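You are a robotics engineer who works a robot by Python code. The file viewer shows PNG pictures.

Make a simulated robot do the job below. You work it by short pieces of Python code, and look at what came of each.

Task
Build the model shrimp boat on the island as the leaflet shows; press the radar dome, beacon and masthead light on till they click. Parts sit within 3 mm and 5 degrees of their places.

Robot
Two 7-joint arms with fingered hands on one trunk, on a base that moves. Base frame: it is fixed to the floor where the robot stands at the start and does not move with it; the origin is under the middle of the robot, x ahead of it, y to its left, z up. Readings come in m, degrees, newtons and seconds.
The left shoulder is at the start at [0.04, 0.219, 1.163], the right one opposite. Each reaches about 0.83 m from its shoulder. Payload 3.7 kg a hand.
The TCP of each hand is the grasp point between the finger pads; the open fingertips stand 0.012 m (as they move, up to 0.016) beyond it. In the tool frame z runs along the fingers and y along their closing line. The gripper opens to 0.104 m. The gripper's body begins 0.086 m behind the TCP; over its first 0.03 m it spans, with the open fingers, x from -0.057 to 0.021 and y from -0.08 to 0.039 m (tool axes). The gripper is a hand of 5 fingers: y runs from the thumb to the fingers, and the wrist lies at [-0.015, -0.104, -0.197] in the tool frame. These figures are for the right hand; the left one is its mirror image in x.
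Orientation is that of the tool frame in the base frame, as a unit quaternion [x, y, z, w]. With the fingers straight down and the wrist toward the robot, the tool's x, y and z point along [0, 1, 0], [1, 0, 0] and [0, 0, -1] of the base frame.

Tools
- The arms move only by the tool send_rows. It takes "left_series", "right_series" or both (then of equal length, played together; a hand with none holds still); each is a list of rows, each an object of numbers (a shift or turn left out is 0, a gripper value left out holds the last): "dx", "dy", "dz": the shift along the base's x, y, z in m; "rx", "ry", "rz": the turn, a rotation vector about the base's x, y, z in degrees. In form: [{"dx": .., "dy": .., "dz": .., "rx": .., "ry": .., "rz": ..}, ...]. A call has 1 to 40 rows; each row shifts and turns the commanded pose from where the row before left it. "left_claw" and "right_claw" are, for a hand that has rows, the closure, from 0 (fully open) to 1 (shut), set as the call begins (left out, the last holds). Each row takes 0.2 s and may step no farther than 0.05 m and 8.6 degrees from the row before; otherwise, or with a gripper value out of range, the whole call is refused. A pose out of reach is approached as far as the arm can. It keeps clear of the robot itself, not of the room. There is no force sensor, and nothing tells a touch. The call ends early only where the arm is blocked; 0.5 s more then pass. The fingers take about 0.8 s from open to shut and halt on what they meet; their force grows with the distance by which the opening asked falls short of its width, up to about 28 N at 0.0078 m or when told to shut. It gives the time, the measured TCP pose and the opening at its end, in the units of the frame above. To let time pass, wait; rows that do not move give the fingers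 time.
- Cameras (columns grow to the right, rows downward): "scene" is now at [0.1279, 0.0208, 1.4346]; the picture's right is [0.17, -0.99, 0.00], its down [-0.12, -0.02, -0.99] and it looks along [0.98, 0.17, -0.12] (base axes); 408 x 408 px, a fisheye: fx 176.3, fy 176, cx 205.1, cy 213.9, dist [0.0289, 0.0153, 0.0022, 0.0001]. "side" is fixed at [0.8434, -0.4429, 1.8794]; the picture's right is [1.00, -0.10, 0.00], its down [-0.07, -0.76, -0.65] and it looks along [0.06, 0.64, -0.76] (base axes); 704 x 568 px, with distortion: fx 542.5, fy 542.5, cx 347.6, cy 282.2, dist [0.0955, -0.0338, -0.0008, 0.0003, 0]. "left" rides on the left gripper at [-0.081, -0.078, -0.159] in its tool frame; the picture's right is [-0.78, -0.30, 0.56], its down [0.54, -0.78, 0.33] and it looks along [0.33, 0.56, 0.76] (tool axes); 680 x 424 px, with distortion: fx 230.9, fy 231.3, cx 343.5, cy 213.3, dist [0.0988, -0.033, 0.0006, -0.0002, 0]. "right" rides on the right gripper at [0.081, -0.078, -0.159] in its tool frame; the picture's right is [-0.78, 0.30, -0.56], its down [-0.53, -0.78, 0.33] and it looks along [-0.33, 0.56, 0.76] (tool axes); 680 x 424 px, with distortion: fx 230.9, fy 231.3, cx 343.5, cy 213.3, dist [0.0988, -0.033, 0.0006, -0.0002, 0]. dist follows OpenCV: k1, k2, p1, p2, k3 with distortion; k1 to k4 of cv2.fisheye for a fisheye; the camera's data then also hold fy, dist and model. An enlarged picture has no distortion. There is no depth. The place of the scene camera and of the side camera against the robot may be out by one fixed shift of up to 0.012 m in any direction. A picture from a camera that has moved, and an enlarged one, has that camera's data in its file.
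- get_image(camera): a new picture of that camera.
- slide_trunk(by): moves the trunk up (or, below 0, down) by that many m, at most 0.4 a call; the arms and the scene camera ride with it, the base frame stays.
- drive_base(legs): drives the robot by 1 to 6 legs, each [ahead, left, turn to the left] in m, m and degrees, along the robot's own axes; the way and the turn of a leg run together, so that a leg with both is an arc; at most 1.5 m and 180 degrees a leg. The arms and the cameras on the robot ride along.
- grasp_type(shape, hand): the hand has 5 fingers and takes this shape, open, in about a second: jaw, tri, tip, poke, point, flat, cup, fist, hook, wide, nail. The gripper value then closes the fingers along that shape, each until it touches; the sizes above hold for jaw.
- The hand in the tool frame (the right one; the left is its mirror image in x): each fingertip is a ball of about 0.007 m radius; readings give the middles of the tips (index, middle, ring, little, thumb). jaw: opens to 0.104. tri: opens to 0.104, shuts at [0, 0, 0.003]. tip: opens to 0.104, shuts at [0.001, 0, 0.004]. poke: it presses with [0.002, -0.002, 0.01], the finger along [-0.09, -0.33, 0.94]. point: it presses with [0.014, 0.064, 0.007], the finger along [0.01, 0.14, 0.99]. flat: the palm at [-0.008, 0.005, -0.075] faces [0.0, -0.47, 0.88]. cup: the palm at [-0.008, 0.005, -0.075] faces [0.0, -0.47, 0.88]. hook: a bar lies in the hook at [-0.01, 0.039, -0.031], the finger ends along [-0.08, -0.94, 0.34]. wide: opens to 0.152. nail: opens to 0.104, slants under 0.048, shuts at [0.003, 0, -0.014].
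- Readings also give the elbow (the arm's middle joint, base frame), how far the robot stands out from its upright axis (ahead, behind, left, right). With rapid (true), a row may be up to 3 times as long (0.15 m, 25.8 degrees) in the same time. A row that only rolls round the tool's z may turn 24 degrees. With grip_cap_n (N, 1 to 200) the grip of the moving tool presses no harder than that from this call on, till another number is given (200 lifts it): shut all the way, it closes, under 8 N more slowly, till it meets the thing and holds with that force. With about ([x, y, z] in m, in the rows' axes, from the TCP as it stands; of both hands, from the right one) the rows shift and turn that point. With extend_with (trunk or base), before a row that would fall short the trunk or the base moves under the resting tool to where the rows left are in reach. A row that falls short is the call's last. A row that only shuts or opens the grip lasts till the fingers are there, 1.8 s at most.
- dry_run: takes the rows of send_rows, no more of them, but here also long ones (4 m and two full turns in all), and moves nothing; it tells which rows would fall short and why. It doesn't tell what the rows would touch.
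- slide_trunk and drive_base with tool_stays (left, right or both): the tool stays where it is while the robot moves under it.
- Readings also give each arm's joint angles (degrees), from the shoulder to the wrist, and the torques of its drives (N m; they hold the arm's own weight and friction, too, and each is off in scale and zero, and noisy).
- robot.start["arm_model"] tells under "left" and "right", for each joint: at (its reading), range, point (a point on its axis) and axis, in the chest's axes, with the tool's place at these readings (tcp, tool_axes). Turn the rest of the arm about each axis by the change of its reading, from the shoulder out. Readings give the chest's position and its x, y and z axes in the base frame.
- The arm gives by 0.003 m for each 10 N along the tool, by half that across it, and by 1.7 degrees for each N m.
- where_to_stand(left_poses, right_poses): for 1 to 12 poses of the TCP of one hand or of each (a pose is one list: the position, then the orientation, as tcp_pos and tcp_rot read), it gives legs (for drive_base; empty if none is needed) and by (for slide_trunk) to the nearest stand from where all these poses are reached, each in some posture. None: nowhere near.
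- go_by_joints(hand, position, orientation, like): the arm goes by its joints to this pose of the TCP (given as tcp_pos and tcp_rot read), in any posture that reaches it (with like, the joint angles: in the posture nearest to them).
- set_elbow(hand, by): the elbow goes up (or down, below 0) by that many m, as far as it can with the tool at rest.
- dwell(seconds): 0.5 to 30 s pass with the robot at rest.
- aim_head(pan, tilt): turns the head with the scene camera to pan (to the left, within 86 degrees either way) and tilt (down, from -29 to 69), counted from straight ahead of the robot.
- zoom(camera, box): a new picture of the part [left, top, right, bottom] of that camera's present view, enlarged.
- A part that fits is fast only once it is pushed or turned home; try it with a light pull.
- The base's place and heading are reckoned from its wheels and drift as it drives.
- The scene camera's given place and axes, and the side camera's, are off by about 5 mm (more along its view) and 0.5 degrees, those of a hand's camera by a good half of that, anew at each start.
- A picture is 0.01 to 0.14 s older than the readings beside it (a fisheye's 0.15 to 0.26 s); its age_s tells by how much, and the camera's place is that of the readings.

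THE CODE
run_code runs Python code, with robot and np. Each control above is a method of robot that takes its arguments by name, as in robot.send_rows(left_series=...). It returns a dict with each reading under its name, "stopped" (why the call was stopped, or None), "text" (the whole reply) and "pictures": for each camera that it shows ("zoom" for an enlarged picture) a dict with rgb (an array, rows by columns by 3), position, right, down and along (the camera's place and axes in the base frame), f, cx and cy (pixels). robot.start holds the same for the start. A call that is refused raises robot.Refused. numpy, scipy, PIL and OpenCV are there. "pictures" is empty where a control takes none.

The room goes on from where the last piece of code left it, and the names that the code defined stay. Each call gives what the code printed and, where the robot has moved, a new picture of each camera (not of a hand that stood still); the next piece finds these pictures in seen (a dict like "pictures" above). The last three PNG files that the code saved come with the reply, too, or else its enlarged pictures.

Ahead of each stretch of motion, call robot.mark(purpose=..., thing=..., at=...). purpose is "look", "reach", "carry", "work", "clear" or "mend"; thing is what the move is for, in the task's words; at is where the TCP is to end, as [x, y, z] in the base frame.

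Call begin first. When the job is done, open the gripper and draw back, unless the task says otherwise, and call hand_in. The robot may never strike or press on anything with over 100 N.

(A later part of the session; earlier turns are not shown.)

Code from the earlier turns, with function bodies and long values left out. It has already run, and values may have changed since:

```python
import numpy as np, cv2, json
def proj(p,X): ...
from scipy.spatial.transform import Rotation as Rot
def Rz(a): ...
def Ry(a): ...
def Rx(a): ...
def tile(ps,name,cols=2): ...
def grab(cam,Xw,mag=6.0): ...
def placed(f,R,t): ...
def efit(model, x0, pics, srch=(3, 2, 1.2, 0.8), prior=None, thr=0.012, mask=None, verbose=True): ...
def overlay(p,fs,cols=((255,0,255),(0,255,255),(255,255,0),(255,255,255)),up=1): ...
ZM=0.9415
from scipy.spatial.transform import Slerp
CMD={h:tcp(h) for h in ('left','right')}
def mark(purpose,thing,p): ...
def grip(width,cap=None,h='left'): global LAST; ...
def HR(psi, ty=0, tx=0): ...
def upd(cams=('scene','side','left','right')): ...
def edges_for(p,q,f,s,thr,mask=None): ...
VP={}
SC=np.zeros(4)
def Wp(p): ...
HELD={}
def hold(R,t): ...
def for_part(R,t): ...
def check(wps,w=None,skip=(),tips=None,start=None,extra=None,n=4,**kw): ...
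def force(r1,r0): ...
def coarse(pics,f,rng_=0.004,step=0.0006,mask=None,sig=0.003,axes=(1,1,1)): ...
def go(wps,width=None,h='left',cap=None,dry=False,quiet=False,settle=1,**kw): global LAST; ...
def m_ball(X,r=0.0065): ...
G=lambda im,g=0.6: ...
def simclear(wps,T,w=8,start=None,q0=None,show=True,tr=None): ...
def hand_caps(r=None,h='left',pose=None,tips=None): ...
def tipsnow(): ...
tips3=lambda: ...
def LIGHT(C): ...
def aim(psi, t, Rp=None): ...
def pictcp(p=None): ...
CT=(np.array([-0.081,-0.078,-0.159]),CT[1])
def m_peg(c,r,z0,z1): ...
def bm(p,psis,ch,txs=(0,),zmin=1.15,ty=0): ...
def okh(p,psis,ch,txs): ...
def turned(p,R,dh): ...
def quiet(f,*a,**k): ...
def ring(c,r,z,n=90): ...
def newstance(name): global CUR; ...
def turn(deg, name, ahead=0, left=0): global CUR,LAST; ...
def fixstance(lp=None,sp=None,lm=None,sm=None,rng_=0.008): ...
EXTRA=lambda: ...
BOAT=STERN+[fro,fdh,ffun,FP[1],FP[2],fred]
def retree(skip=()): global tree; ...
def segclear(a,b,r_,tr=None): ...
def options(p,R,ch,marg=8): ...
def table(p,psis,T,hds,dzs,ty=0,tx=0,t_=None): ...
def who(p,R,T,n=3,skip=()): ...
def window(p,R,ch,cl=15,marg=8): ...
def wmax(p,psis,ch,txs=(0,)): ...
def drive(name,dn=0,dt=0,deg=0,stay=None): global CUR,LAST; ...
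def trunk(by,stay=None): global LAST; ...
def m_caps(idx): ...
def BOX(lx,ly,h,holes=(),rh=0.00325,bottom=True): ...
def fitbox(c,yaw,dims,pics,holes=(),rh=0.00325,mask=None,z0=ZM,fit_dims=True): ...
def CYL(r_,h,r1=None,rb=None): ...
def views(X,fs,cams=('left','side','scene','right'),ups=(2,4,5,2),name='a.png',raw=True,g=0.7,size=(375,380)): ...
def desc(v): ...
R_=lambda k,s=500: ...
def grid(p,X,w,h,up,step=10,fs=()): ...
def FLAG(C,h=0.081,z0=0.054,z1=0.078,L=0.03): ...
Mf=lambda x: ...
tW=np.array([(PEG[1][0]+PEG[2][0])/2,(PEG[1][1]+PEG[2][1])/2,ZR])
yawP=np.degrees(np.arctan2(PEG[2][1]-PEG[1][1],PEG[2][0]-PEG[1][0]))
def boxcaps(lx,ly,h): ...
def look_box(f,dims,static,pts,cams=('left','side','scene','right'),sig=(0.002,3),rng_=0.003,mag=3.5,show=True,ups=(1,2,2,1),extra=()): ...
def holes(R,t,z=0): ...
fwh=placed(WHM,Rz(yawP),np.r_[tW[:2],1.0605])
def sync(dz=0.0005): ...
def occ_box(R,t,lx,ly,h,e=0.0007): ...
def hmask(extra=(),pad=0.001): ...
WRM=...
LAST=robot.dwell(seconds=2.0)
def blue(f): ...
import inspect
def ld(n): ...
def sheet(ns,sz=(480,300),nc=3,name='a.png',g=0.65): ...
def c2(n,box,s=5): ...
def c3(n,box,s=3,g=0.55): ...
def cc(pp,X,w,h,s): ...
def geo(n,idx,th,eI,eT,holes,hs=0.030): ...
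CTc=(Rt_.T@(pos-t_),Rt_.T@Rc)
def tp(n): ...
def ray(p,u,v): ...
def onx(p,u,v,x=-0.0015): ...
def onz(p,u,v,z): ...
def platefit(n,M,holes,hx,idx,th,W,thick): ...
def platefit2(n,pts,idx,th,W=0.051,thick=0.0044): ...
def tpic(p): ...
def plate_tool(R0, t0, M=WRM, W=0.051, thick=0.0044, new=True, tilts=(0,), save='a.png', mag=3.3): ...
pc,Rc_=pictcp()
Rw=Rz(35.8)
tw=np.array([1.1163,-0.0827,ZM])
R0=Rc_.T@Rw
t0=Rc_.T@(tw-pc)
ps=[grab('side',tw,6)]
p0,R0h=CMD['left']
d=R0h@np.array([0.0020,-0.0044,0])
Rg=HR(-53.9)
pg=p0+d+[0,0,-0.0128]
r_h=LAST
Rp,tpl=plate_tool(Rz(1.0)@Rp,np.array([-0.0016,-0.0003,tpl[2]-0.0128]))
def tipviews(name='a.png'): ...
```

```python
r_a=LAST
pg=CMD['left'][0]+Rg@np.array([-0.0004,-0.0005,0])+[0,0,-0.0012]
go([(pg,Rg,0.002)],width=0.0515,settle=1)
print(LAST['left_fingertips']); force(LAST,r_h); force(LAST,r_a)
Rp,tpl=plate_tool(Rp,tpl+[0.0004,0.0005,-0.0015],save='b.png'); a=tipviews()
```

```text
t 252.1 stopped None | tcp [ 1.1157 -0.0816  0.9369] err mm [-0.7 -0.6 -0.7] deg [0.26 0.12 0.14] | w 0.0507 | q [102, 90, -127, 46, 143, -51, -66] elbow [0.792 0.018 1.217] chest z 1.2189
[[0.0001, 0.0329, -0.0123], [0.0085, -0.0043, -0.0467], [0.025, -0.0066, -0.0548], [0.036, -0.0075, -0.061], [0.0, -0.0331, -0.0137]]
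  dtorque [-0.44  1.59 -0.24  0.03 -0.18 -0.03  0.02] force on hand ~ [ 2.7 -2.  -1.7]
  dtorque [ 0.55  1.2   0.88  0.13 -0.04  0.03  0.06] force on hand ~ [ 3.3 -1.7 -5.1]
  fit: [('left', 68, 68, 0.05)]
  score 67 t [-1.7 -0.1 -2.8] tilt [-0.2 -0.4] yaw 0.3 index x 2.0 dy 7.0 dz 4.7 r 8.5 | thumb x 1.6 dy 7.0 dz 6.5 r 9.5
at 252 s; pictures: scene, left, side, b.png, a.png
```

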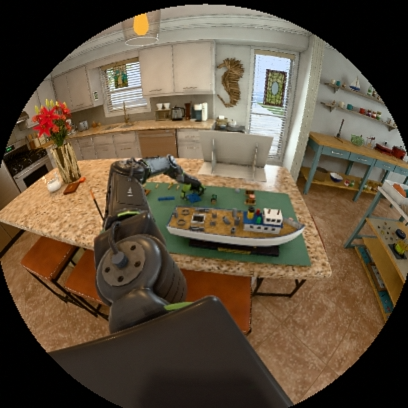

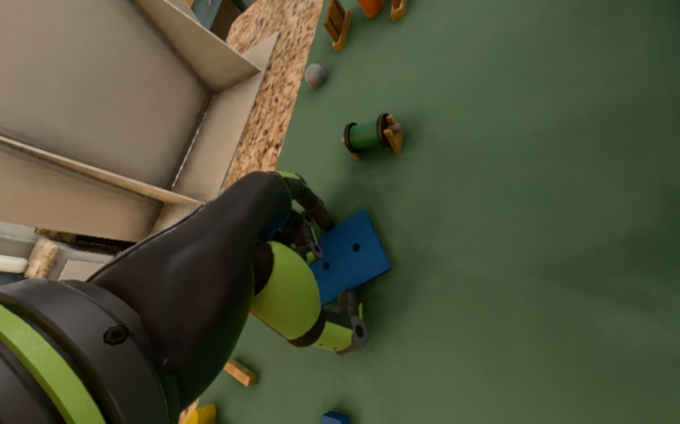

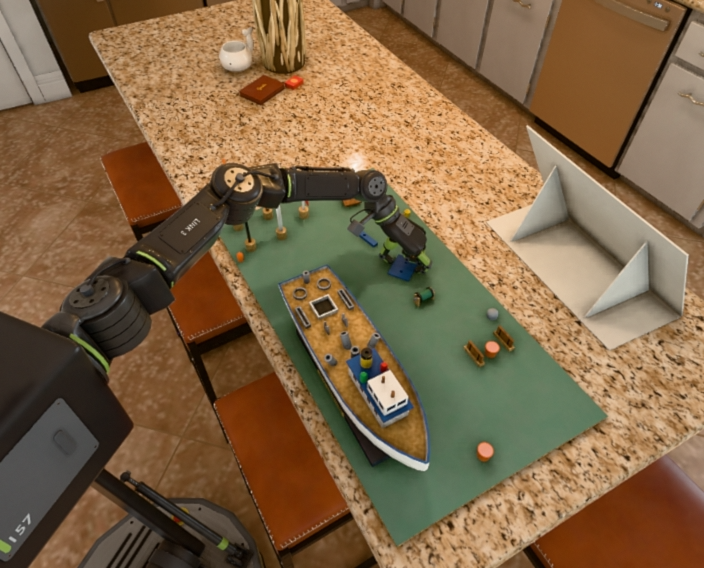

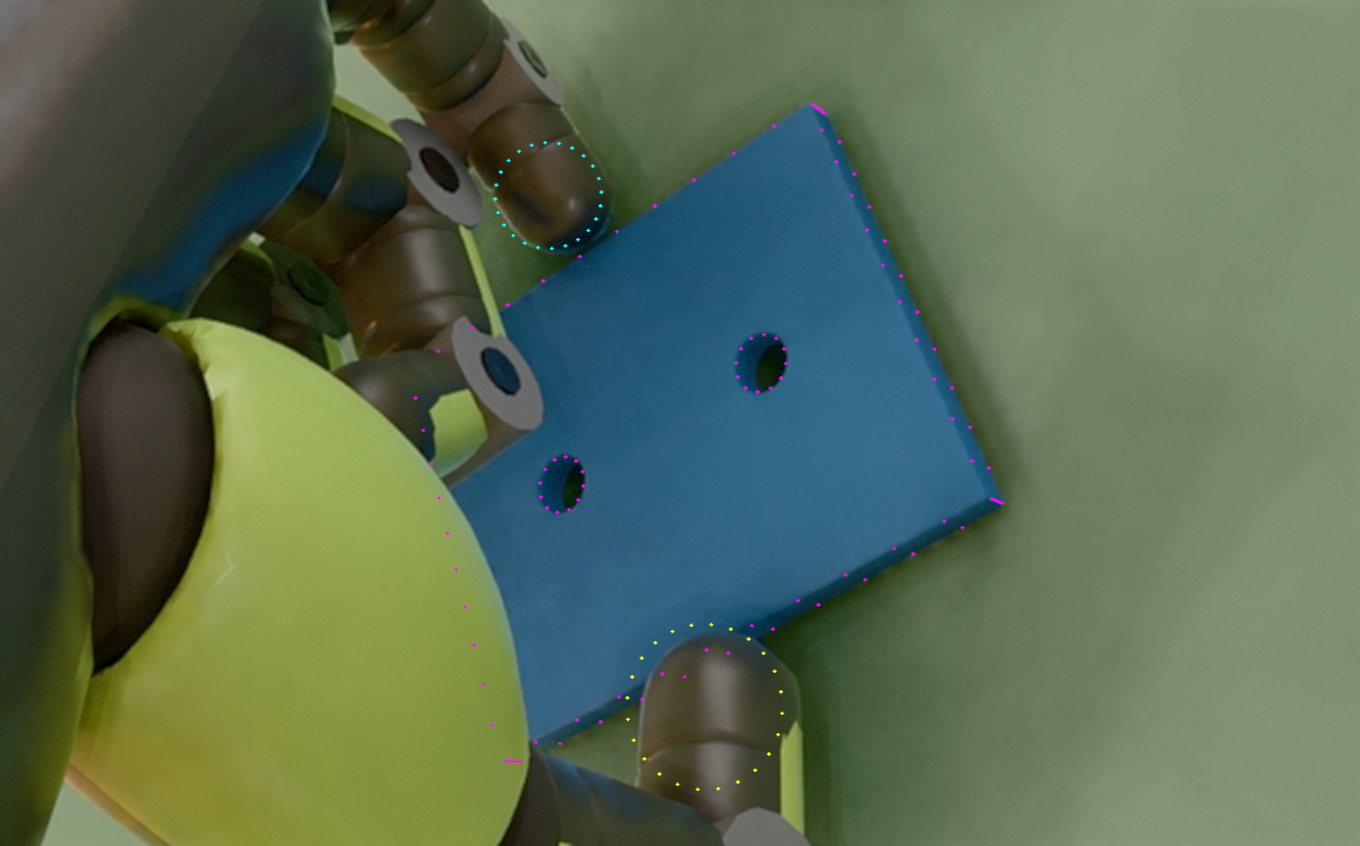

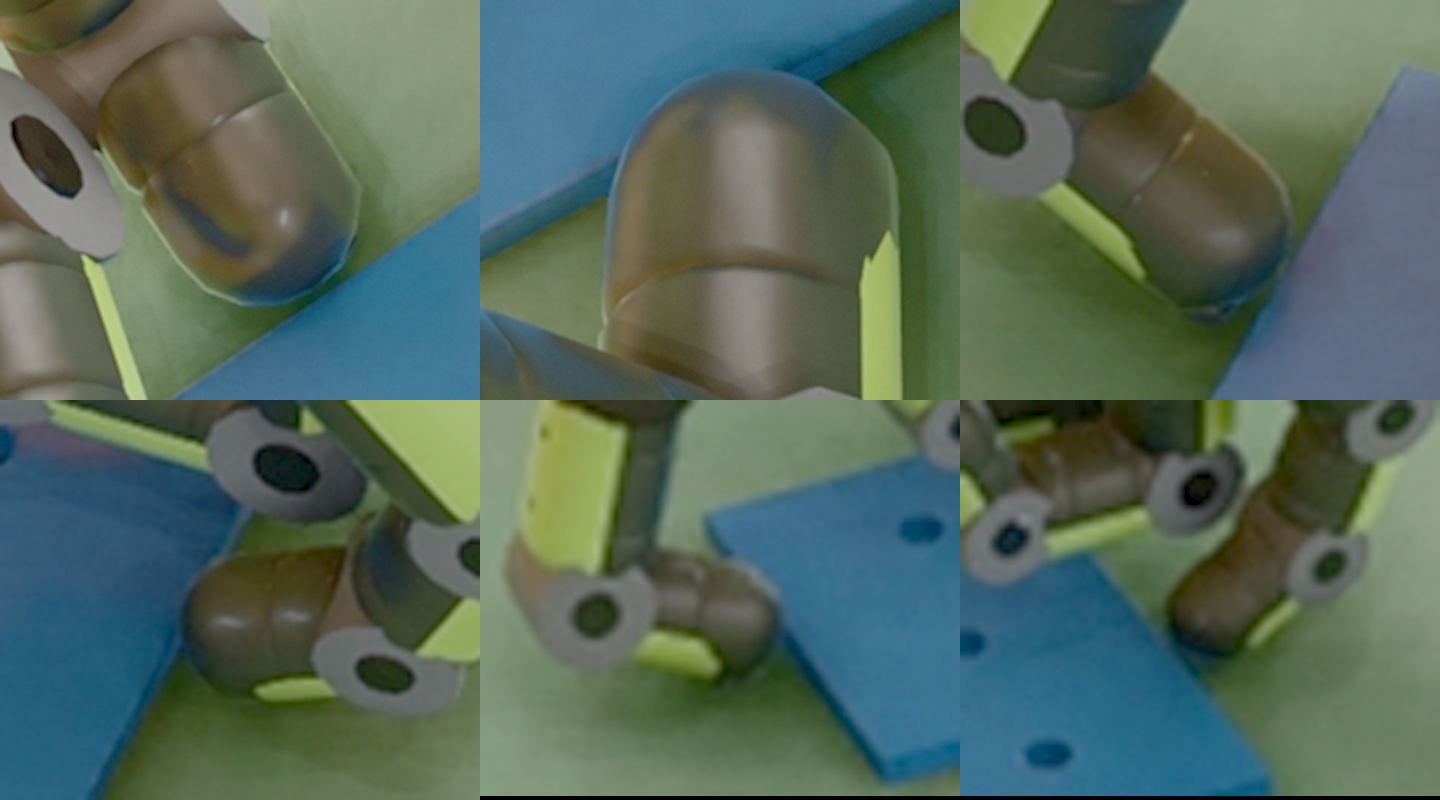

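```python
print(LAST['time_s'],CMD['left'][0])
r_a=LAST
pg=CMD['left'][0]+[0,0,-0.0008]
go([(pg,Rg,0.002)],settle=0)
grip(0.036,cap=6); force(LAST,r_a)
Rp,tpl=plate_tool(Rp,tpl,save='b.png'); a=tipviews()
```

```text
252.1 [ 1.1164 -0.081   0.9375]
t 252.5 stopped None | tcp [ 1.1156 -0.0814  0.9369] err mm [-0.8 -0.5  0.1] deg [0.26 0.12 0.14] | w 0.0507 | q [102, 90, -127, 47, 143, -51, -66] elbow [0.79  0.016 1.215] chest z 1.2189
t 253.6 stopped None | tcp [ 1.1154 -0.0814  0.9367] err mm [-1.  -0.4 -0.1] deg [0.28 0.01 0.14] | w 0.0496 | q [101, 90, -127, 46, 143, -51, -66] elbow [0.789 0.02  1.219] chest z 1.2189
tips [[-0.0004, 0.0297, -0.0126], [0.0089, -0.004, -0.0516], [0.0255, -0.0069, -0.0602], [0.0355, -0.0076, -0.0652], [0.0001, -0.0304, -0.0146]]
  dtorque [-0.07 -0.24 -0.62 -0.2   0.   -0.01  0.02] force on hand ~ [-1.1  0.2  1.8]
  fit: [('left', 65, 66, 0.05)]
  score 64 t [-1.5  0.3 -3.2] tilt [-0.2 -0.2] yaw 0.3 index x 1.3 dy 3.5 dz 4.7 r 5.9 | thumb x 1.5 dy 4.7 dz 6.9 r 8.3
at 254 s; pictures: scene, side, b.png, a.png
```

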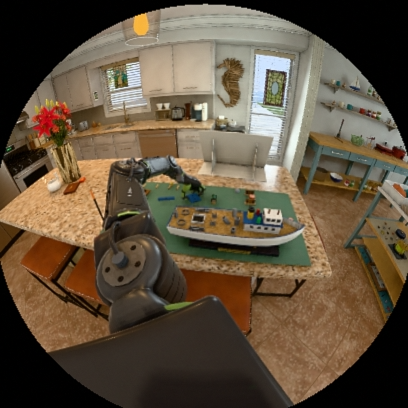

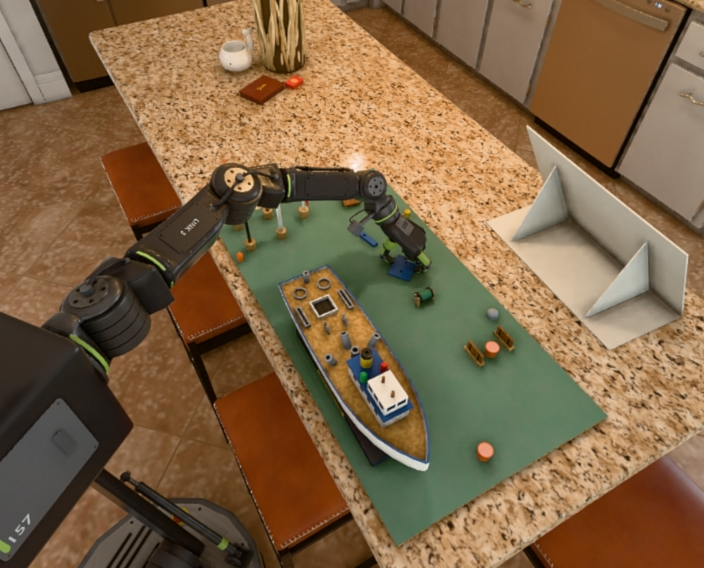

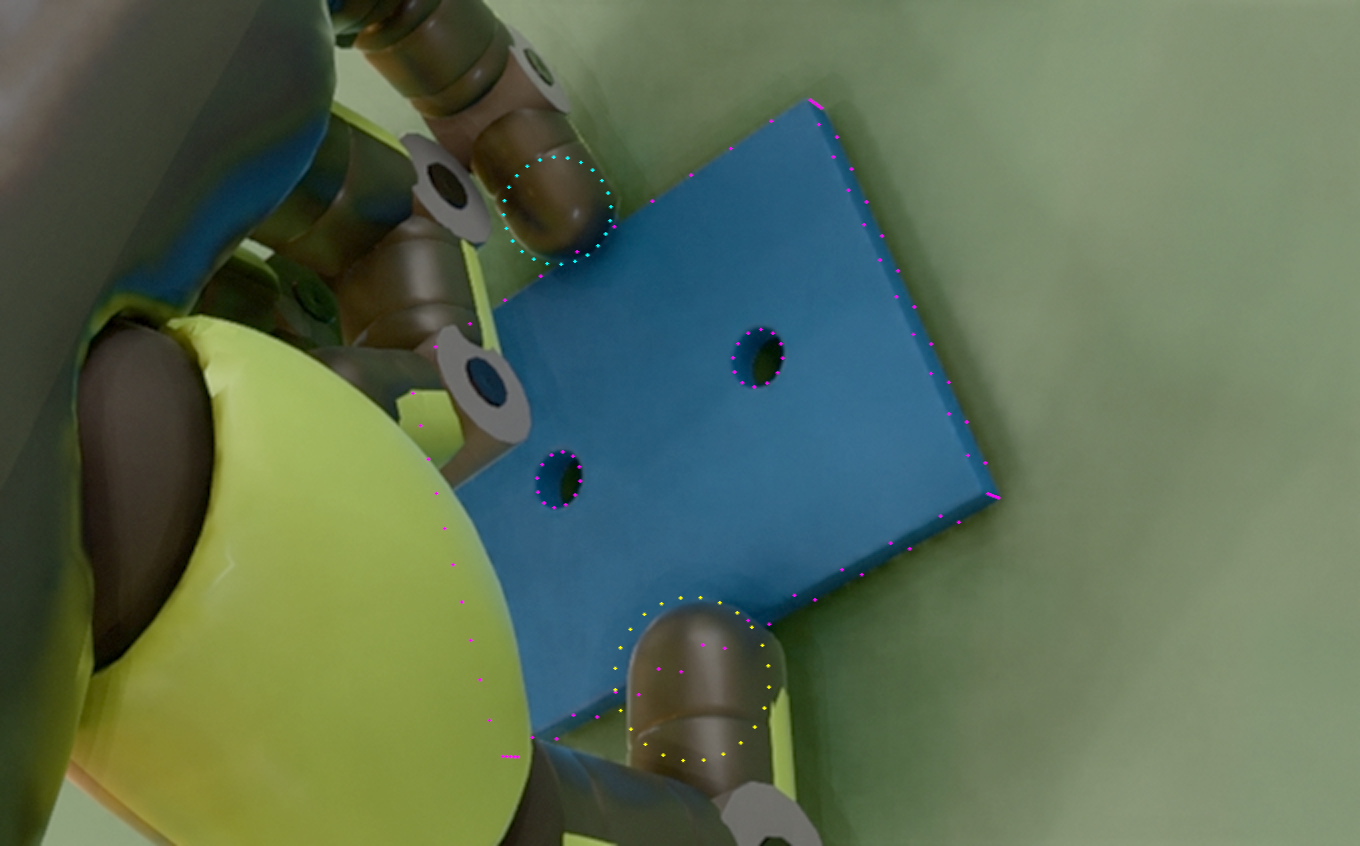

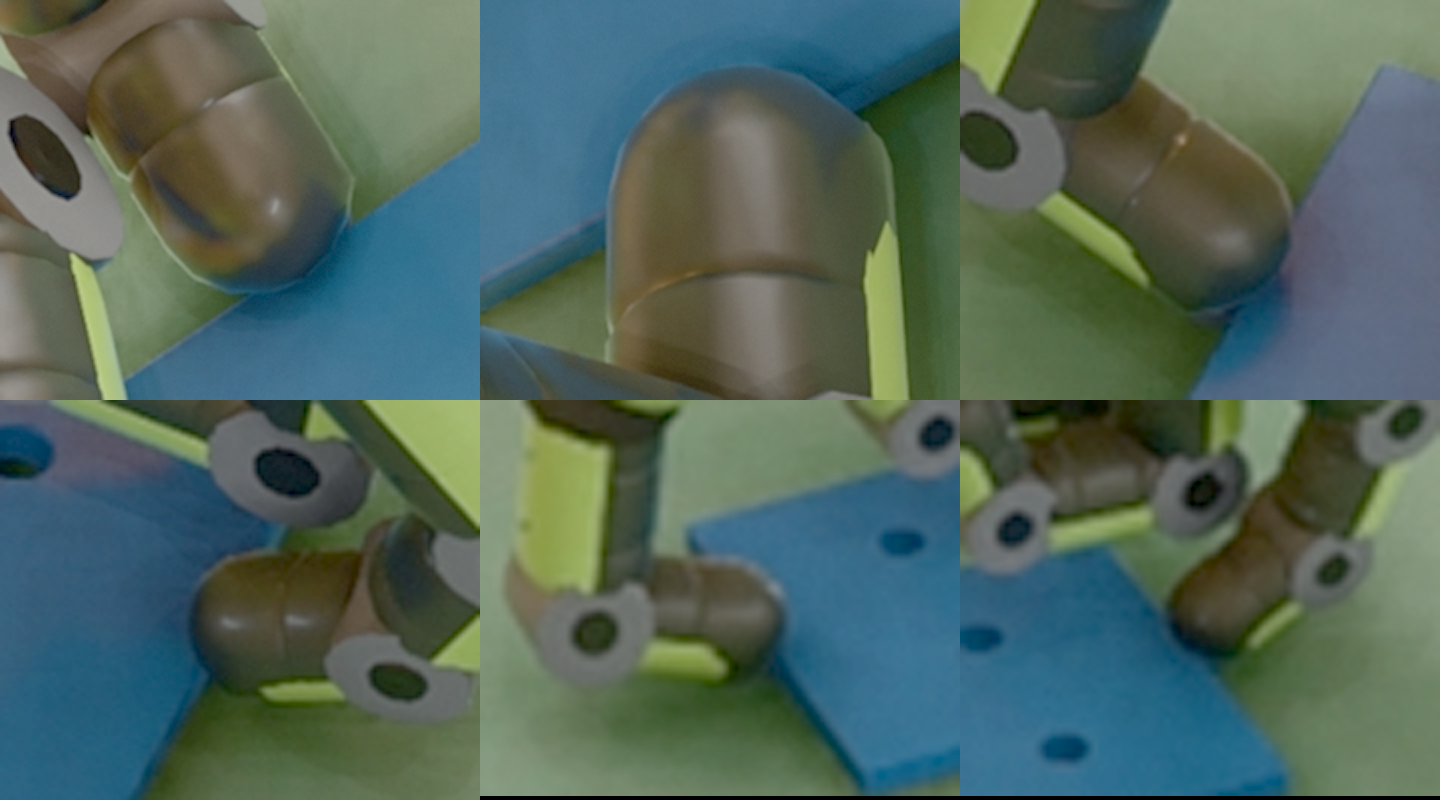

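```python
p0=CMD['left'][0]
mark('carry','wheelhouse roof',p0+[0,0,0.010])
go([(p0+[0,0,0.0025],Rg,0.0006),(p0+[0,0,0.010],Rg,0.003)],settle=1)
print(LAST['left_fingertips'])
Rp,tpl=plate_tool(Rp,tpl+[0,0,0.001],tilts=(0,5,-5),save='b.png'); a=tipviews()
```

```text
t 255.8 stopped None | tcp [ 1.1165 -0.082   0.9461] err mm [ 0.  -1.  -0.6] deg [ 0.26  0.12 -0.02] | w 0.0459 | q [103, 91, -125, 47, 139, -52, -64] elbow [0.787 0.023 1.221] chest z 1.2189
[[-0.0004, 0.0297, -0.0126], [0.0092, -0.003, -0.0574], [0.0254, -0.0045, -0.0649], [0.0373, -0.0048, -0.0706], [-0.0005, -0.0306, -0.0139]]
  fit: [('left', 64, 64, 0.05)]
  fit: [('left', 42, 54, 0.1)]
  fit: [('left', 64, 64, 0.05)]
  score 60 t [-2.   0.5 -3.2] tilt [-2.6 -0.4] yaw -0.3 index x 1.9 dy 3.4 dz 4.5 r 5.7 | thumb x 2.1 dy 5.0 dz 6.3 r 8.0
at 256 s; pictures: scene, left, side, b.png, a.png
```

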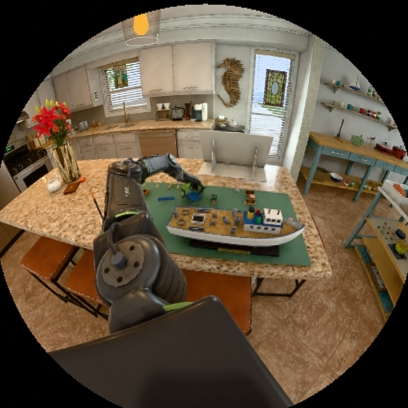

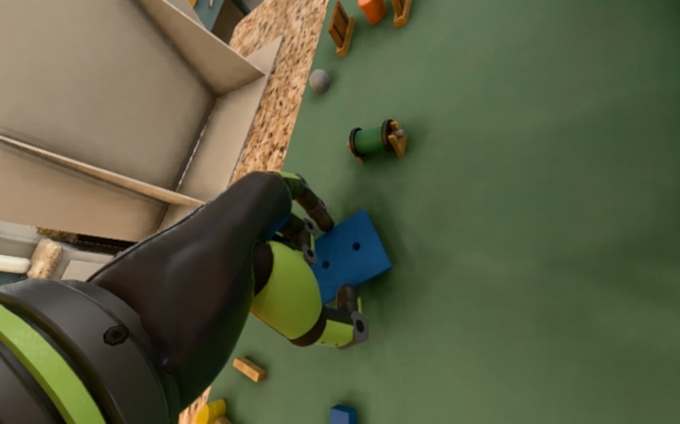

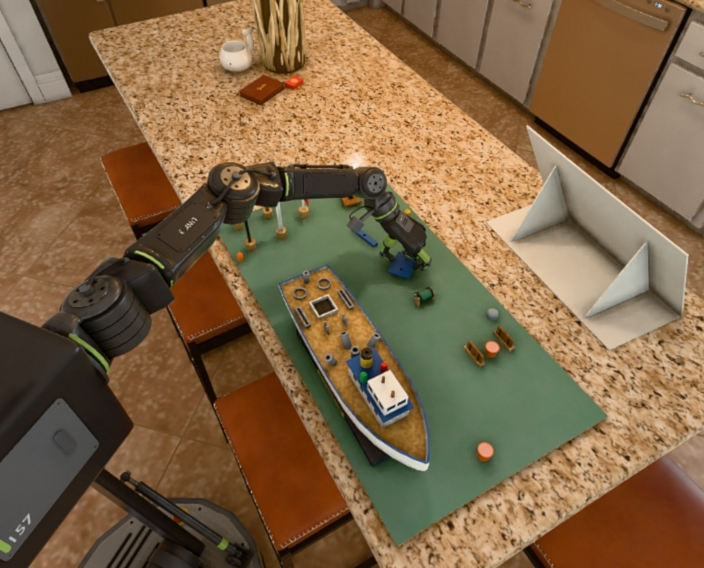

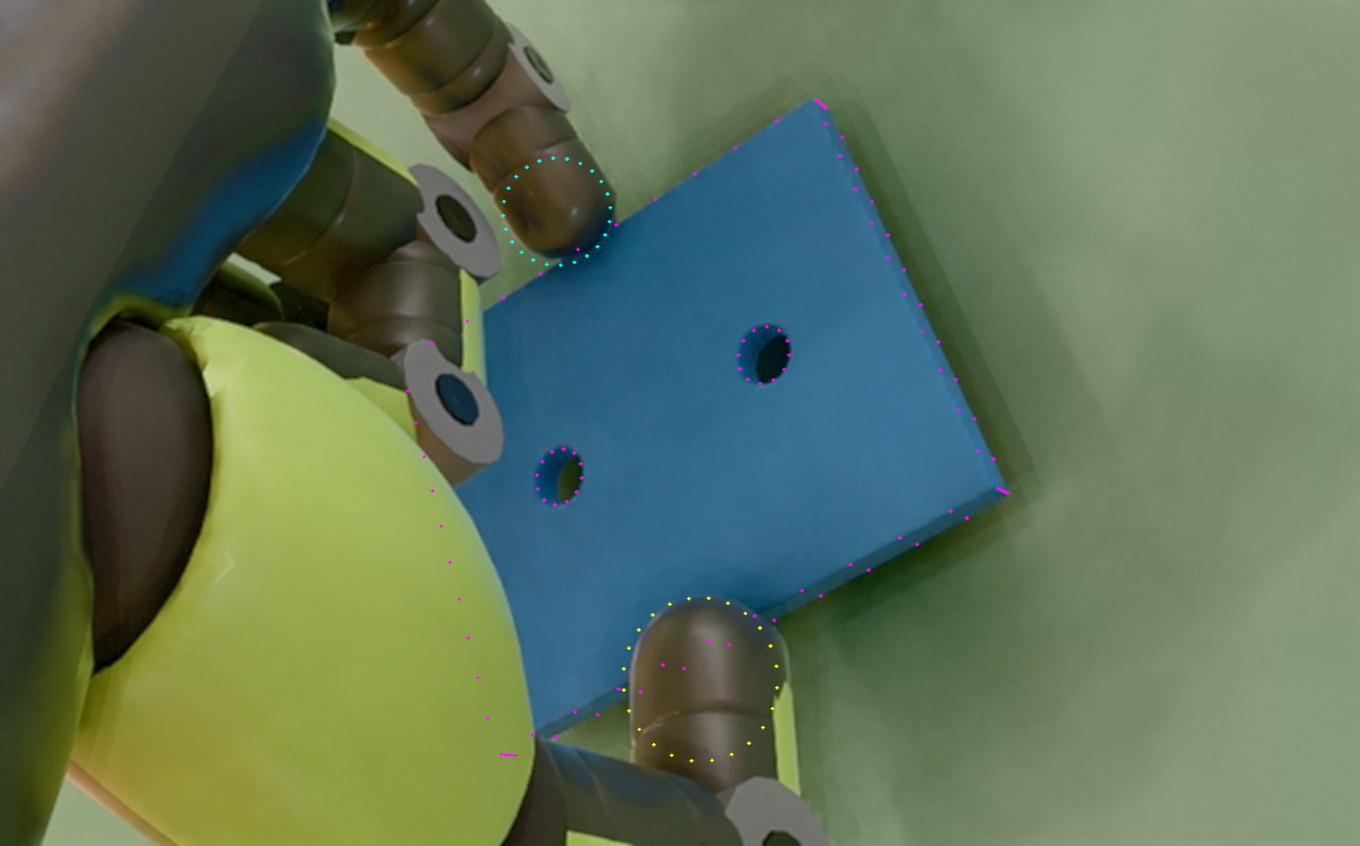

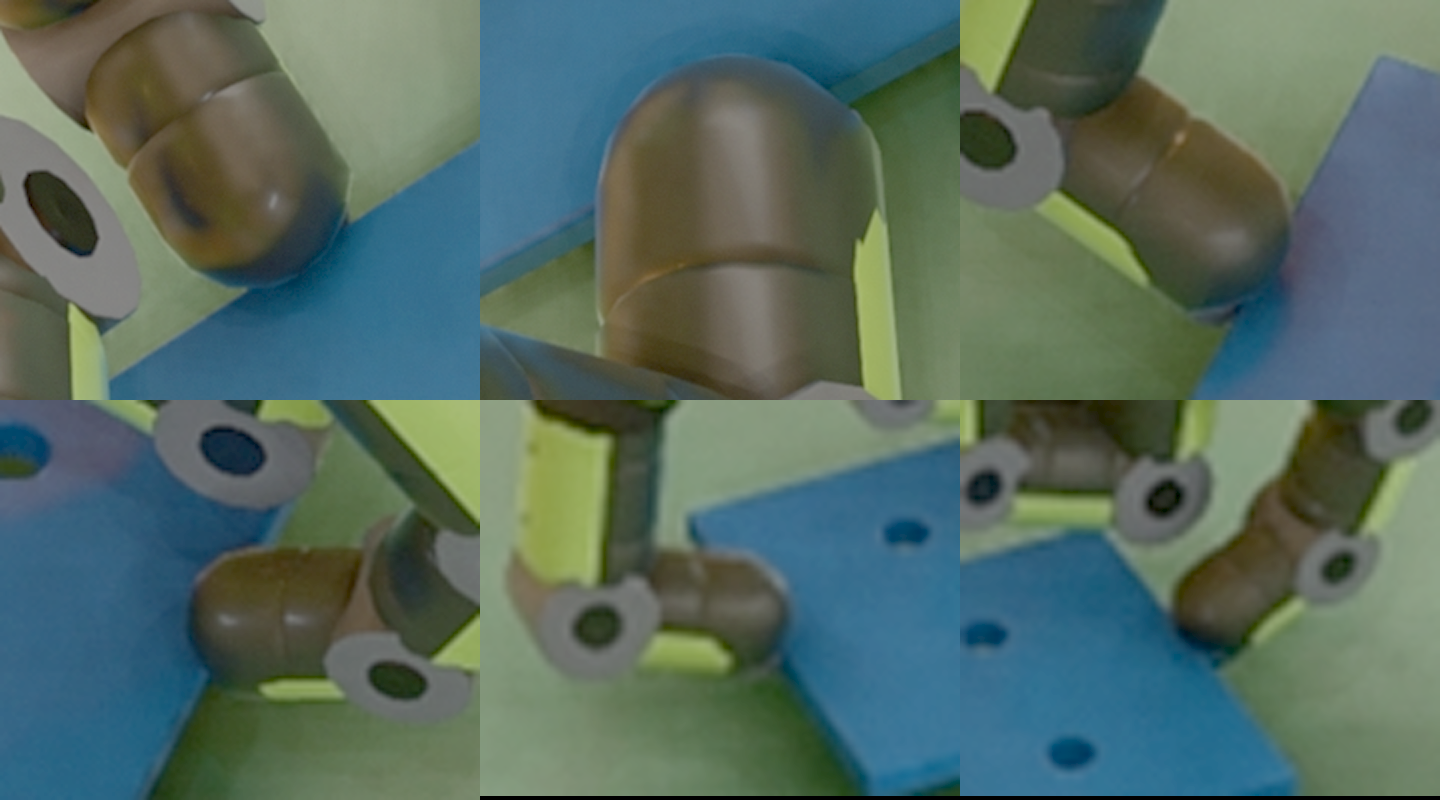

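```python
Rp,tpl=plate_tool(Rp,tpl,save=None)
print(robot.get_image(camera='side')['text'][:80])
HELD['R']=Rp.copy(); HELD['t']=tpl.copy()
Rt=Rz(yawP+180); 
ph,Rh=for_part(Rt,np.array([tW[0],tW[1],1.1007+0.006]))
print(ph,np.degrees(np.arctan2(Rh[1,1],Rh[0,1])),np.degrees(Rh[:2,2]))
p0=CMD['left'][0]
def Rmid(s): return Slerp([0,1],Rot.from_matrix([Rg,Rh]))(s).as_matrix()
wps=[(p0+[0,0,0.03],Rg,0.015),(np.array([1.05,-0.18,1.08]),Rmid(0.35),0.04),(np.array([0.93,-0.35,1.125]),Rmid(0.9),0.04),(ph+[0,0,0.014],Rh,0.025),(ph,Rh,0.008)]
T=np.array(LAST['left_fingertips'])
ex=[(tuple(tpl+Rp@[-0.03,y,0.002]),tuple(tpl+Rp@[0.03,y,0.002]),0.003) for y in (-0.023,0,0.023)]
check(wps,tips=T,extra=ex,skip=('wr',),n=6)
simclear(wps,T,w=7.5)
go(wps,dry=True)
```

```text
fit: [('left', 65, 65, 0.05)]
  score 61 t [-2.   0.4 -3.3] tilt [-2.6 -0.3] yaw -0.2 index x 1.9 dy 3.4 dz 4.5 r 5.6 | thumb x 2.1 dy 5.0 dz 6.1 r 7.9
taken
[ 0.8768 -0.3923  1.1033] -0.5953704175691859 [-0.325  -2.6166]
  clearances mm (pose/50,capsule): [('peg3', 5, 49, 20), ('peg2', 5, 49, 20), ('wh', 20, 49, 21), ('red', 28, 49, 19), ('green', 28, 49, 21), ('funnel', 30, 43, 21)]
18 rows (hand,caps,forearm,table,joint): [(39, 13, 82, 92, 22), (44, 13, 81, 103, 25), (53, 1, 76, 120, 29), (53, 1, 71, 143, 37), (64, 1, 73, 169, 43), (88, 1, 78, 194, 44), (80, 13, 83, 216, 44), (74, 13, 84, 229, 44), (72, 13, 87, 234, 37), (64, 13, 95, 239, 32), (41, 13, 111, 248, 29), (33, 13, 137, 258, 22), (34, 12, 161, 264, 17), (26, 12, 169, 262, 14), (28, 12, 171, 258, 12), (29, 1, 170, 252, 11), (25, 1, 166, 246, 12), (23, 1, 165, 244, 12)]
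  end q [105, 69, -93, 122, 64, -102, 99] elbow [ 0.832 -0.083  1.263] wrist [ 0.774 -0.368  1.3  ]
18 every row is in reach
at 256 s; pictures: scene, side, 1180_zoom.png
```

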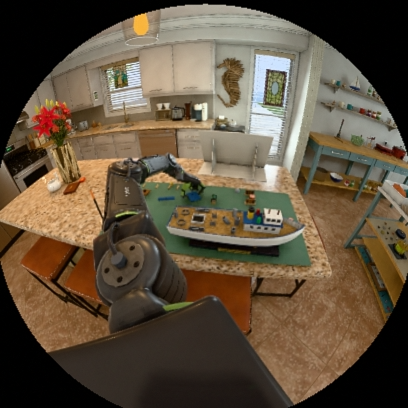

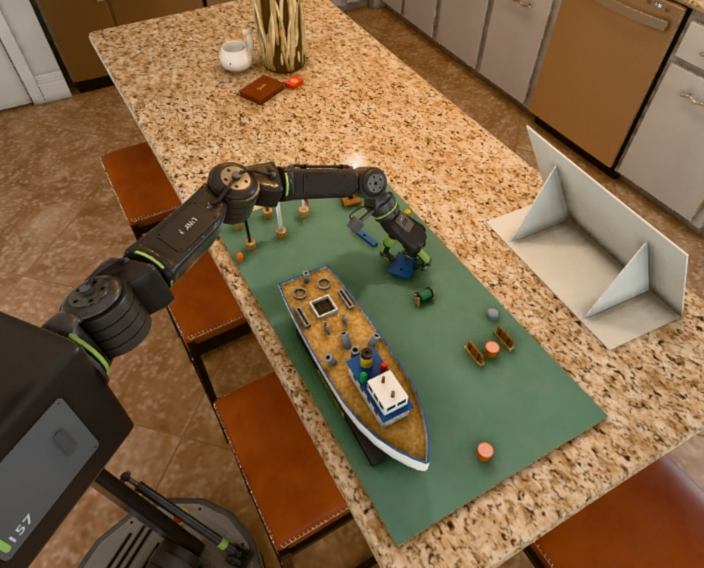

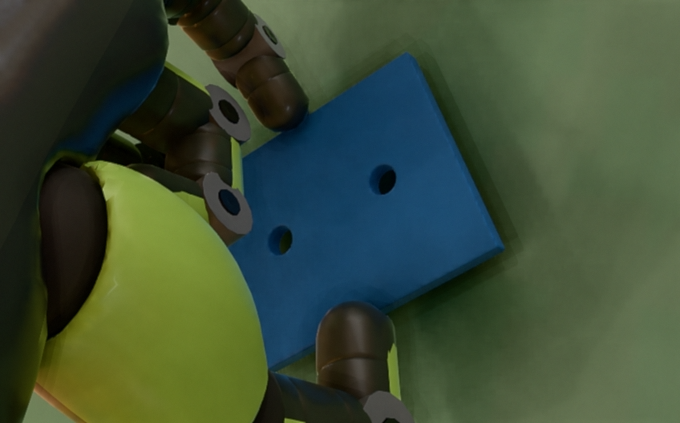

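```python
mark('carry','wheelhouse roof',ph)
go(wps,settle=2)
print(LAST['left_fingertips'])
Rp,tpl=plate_tool(Rp,tpl,tilts=(0,4,-4),save='b.png')
HELD['R']=Rp.copy(); HELD['t']=tpl.copy()
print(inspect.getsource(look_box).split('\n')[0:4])
for nm in ('HOUSE','ST2','ST3','BOAT','STERN','FP'): 
    v=globals()[nm]; print(nm,type(v),len(v) if hasattr(v,'__len__') else '')
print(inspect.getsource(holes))
```

```text
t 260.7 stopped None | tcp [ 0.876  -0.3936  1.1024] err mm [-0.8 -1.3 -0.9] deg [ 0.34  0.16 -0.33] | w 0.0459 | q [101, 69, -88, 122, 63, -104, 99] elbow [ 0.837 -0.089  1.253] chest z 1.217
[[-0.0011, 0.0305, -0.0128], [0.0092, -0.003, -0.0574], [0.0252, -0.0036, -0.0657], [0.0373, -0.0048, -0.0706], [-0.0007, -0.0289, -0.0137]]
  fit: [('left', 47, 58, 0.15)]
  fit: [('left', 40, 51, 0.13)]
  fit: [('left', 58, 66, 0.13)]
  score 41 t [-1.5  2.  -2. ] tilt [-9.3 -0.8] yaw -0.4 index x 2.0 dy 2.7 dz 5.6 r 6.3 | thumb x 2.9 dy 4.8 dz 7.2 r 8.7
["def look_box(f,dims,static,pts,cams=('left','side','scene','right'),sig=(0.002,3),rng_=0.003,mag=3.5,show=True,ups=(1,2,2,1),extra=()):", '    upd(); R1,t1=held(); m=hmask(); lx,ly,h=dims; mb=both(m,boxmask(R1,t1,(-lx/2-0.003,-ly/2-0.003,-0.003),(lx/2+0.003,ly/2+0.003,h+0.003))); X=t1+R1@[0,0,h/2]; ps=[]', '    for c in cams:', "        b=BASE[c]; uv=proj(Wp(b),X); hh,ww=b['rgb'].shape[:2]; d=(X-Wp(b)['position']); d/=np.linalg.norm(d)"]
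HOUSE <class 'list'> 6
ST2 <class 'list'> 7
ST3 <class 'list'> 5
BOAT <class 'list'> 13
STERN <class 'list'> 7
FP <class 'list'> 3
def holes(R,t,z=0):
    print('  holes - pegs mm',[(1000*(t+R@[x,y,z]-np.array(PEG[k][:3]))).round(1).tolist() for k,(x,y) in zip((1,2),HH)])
at 261 s; pictures: scene, left, side, b.png
```

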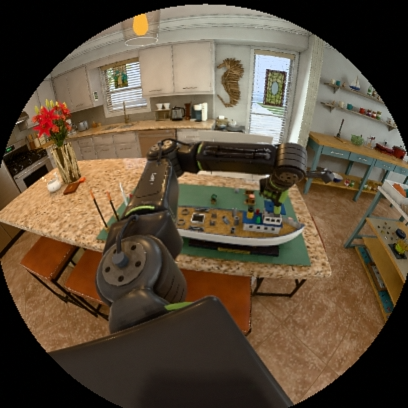

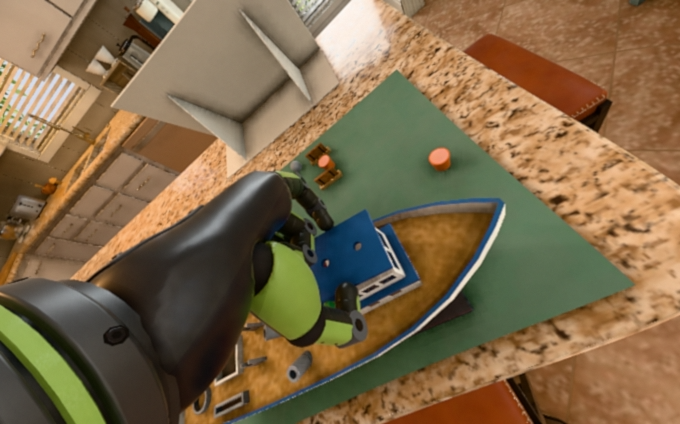

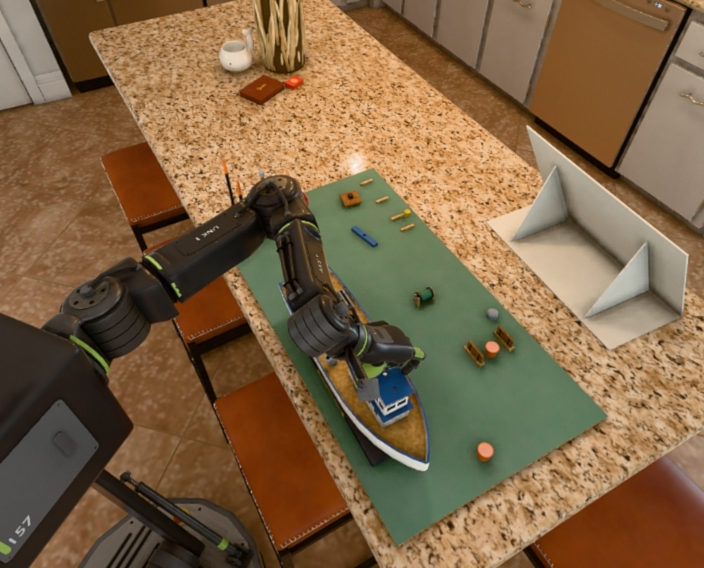

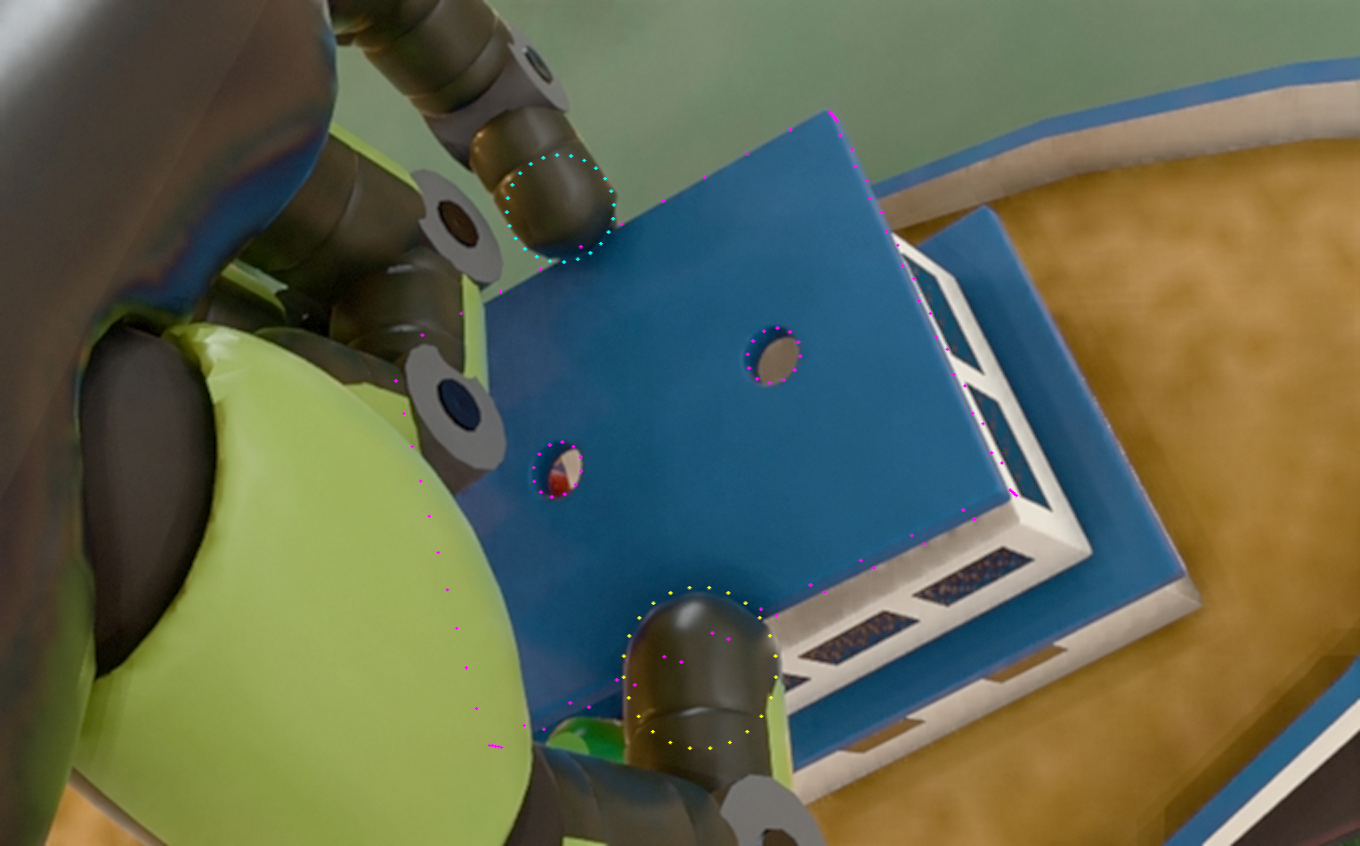

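```python
Rp,tpl=plate_tool(Rp,tpl,tilts=(0,2,-2,4),save=None,new=False)
HELD['R']=Rp.copy(); HELD['t']=tpl.copy()
stat=BOAT+[fwh] if not any(f is fwh for f in BOAT) else BOAT
pts=[(0.86,-0.43,1.06),(0.84,-0.29,1.04),(0.88,-0.50,1.04)]
R2,t2=look_box(WRM,(0.0649,0.051,0.0044),stat,pts,cams=('left','side','scene'))
holes(R2@Rz(180),t2); print(robot.get_image(camera='side')['time_s'] if 'time_s' in robot.get_image(camera='side') else '')
```

```text
fit: [('left', 59, 67, 0.13)]
  fit: [('left', 58, 67, 0.13)]
  fit: [('left', 59, 67, 0.12)]
  fit: [('left', 60, 67, 0.13)]
  score 42 t [-1.6  1.9 -2. ] tilt [-10.   -0.5] yaw -1.1 index x 1.8 dy 2.8 dz 5.7 r 6.3 | thumb x 3.5 dy 4.7 dz 7.0 r 8.4
  reg ('left', 78) inl 203/266 things seemed off by [-0.8 -0.4  0.8] rot [-0.12 -0.04  0.03]
  reg ('scene', 78) inl 835/974 things seemed off by [-0.4  0.5  0.4] rot [-0.1   0.08 -0.02]
  fit: [('left', 53, 66, 0.13), ('side', 38, 54, 0.17), ('scene', 40, 57, 0.43)]
  pose [ 0.8783 -0.3945  1.1064] moved [-0.4 -0.7  1. ] [-1.67  0.88 -0.56] | yaw 89.80 up [ 0.52 -5.77]
  holes - pegs mm [[1.0, -0.4, 7.2], [1.1, -0.2, 4.1]]
at 261 s; pictures: a.png
```

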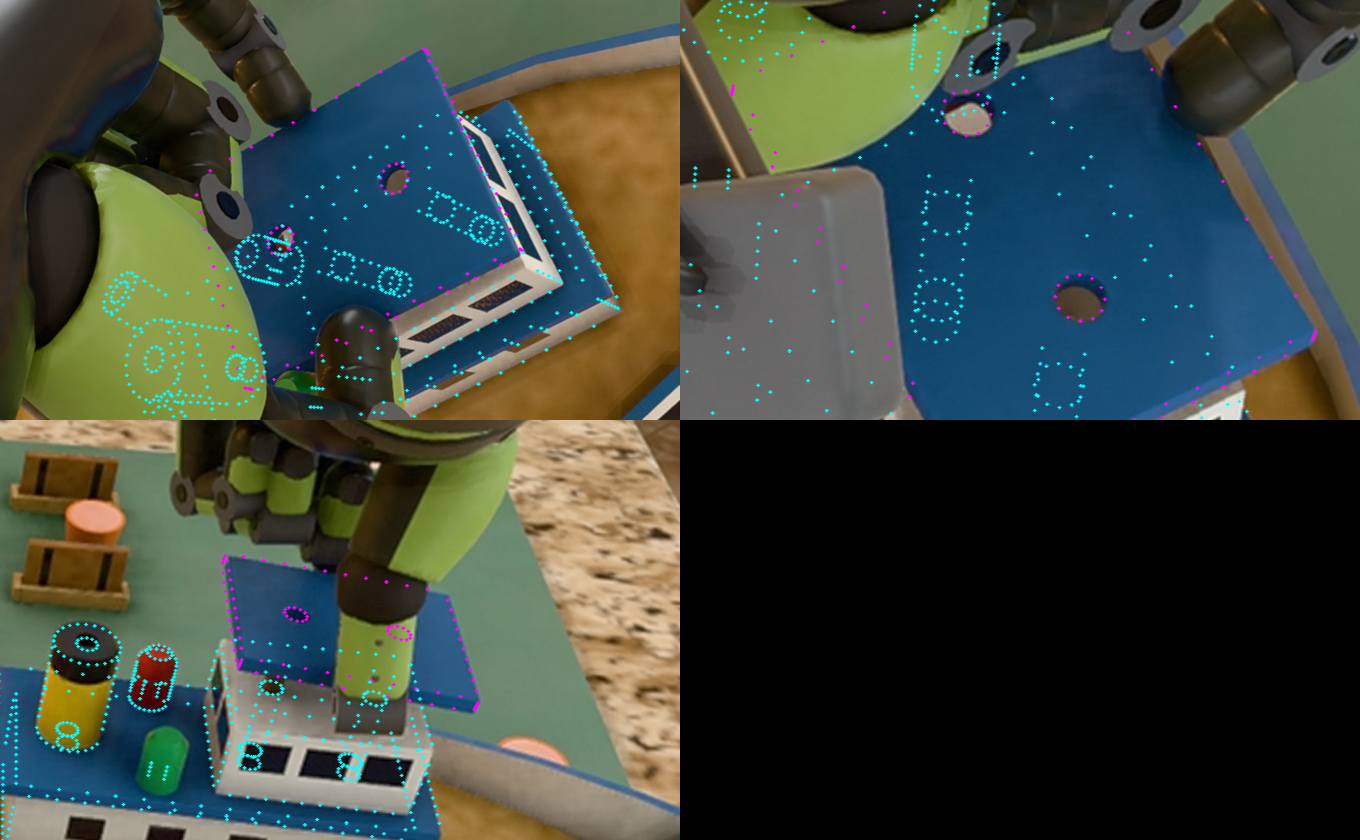

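```python
hold(R2,t2)
Rt=Rx(-0.8)@Rz(yawP+180)
print('want up',np.degrees(Rt[:2,2]))
ph,Rh=for_part(Rt,np.array([tW[0],tW[1],1.1007+0.002]))
print(ph-CMD['left'][0],np.degrees(Rh[:2,2]))
go([(ph,Rh,0.004)],dry=True,w=3)
go([(ph,Rh,0.004)],settle=2,w=3)
R2,t2=look_box(WRM,(0.0649,0.051,0.0044),stat,pts,cams=('left','side','scene'))
holes(R2@Rz(180),t2)
```

```text
want up [0.  0.8]
[-0.001  -0.0001 -0.0039] [ 0.1661 -9.1545]
4 every row is in reach
t 262.0 stopped None | tcp [ 0.8749 -0.3936  1.0989] err mm [-0.9 -1.2 -0.5] deg [ 0.24  0.36 -0.26] | w 0.0459 | q [99, 73, -87, 126, 61, -98, 102] elbow [ 0.832 -0.064  1.244] chest z 1.217
  reg ('left', 79) inl 191/205 things seemed off by [-0.1  0.1 -0. ] rot [0.06 0.04 0.01]
  reg ('scene', 79) inl 814/946 things seemed off by [-0.2  0.4  0.3] rot [-0.1   0.08 -0.01]
  fit: [('left', 36, 55, 0.19), ('side', 56, 62, 0.1), ('scene', 57, 60, 0.44)]
  pose [ 0.8776 -0.3941  1.1031] moved [0.3 0.1 0.4] [-1.07 -0.11 -0.84] | yaw 88.80 up [-0.09  1.87]
  holes - pegs mm [[0.6, 0.1, 1.9], [0.1, 0.1, 2.7]]
at 262 s; pictures: scene, left, side, a.png
```

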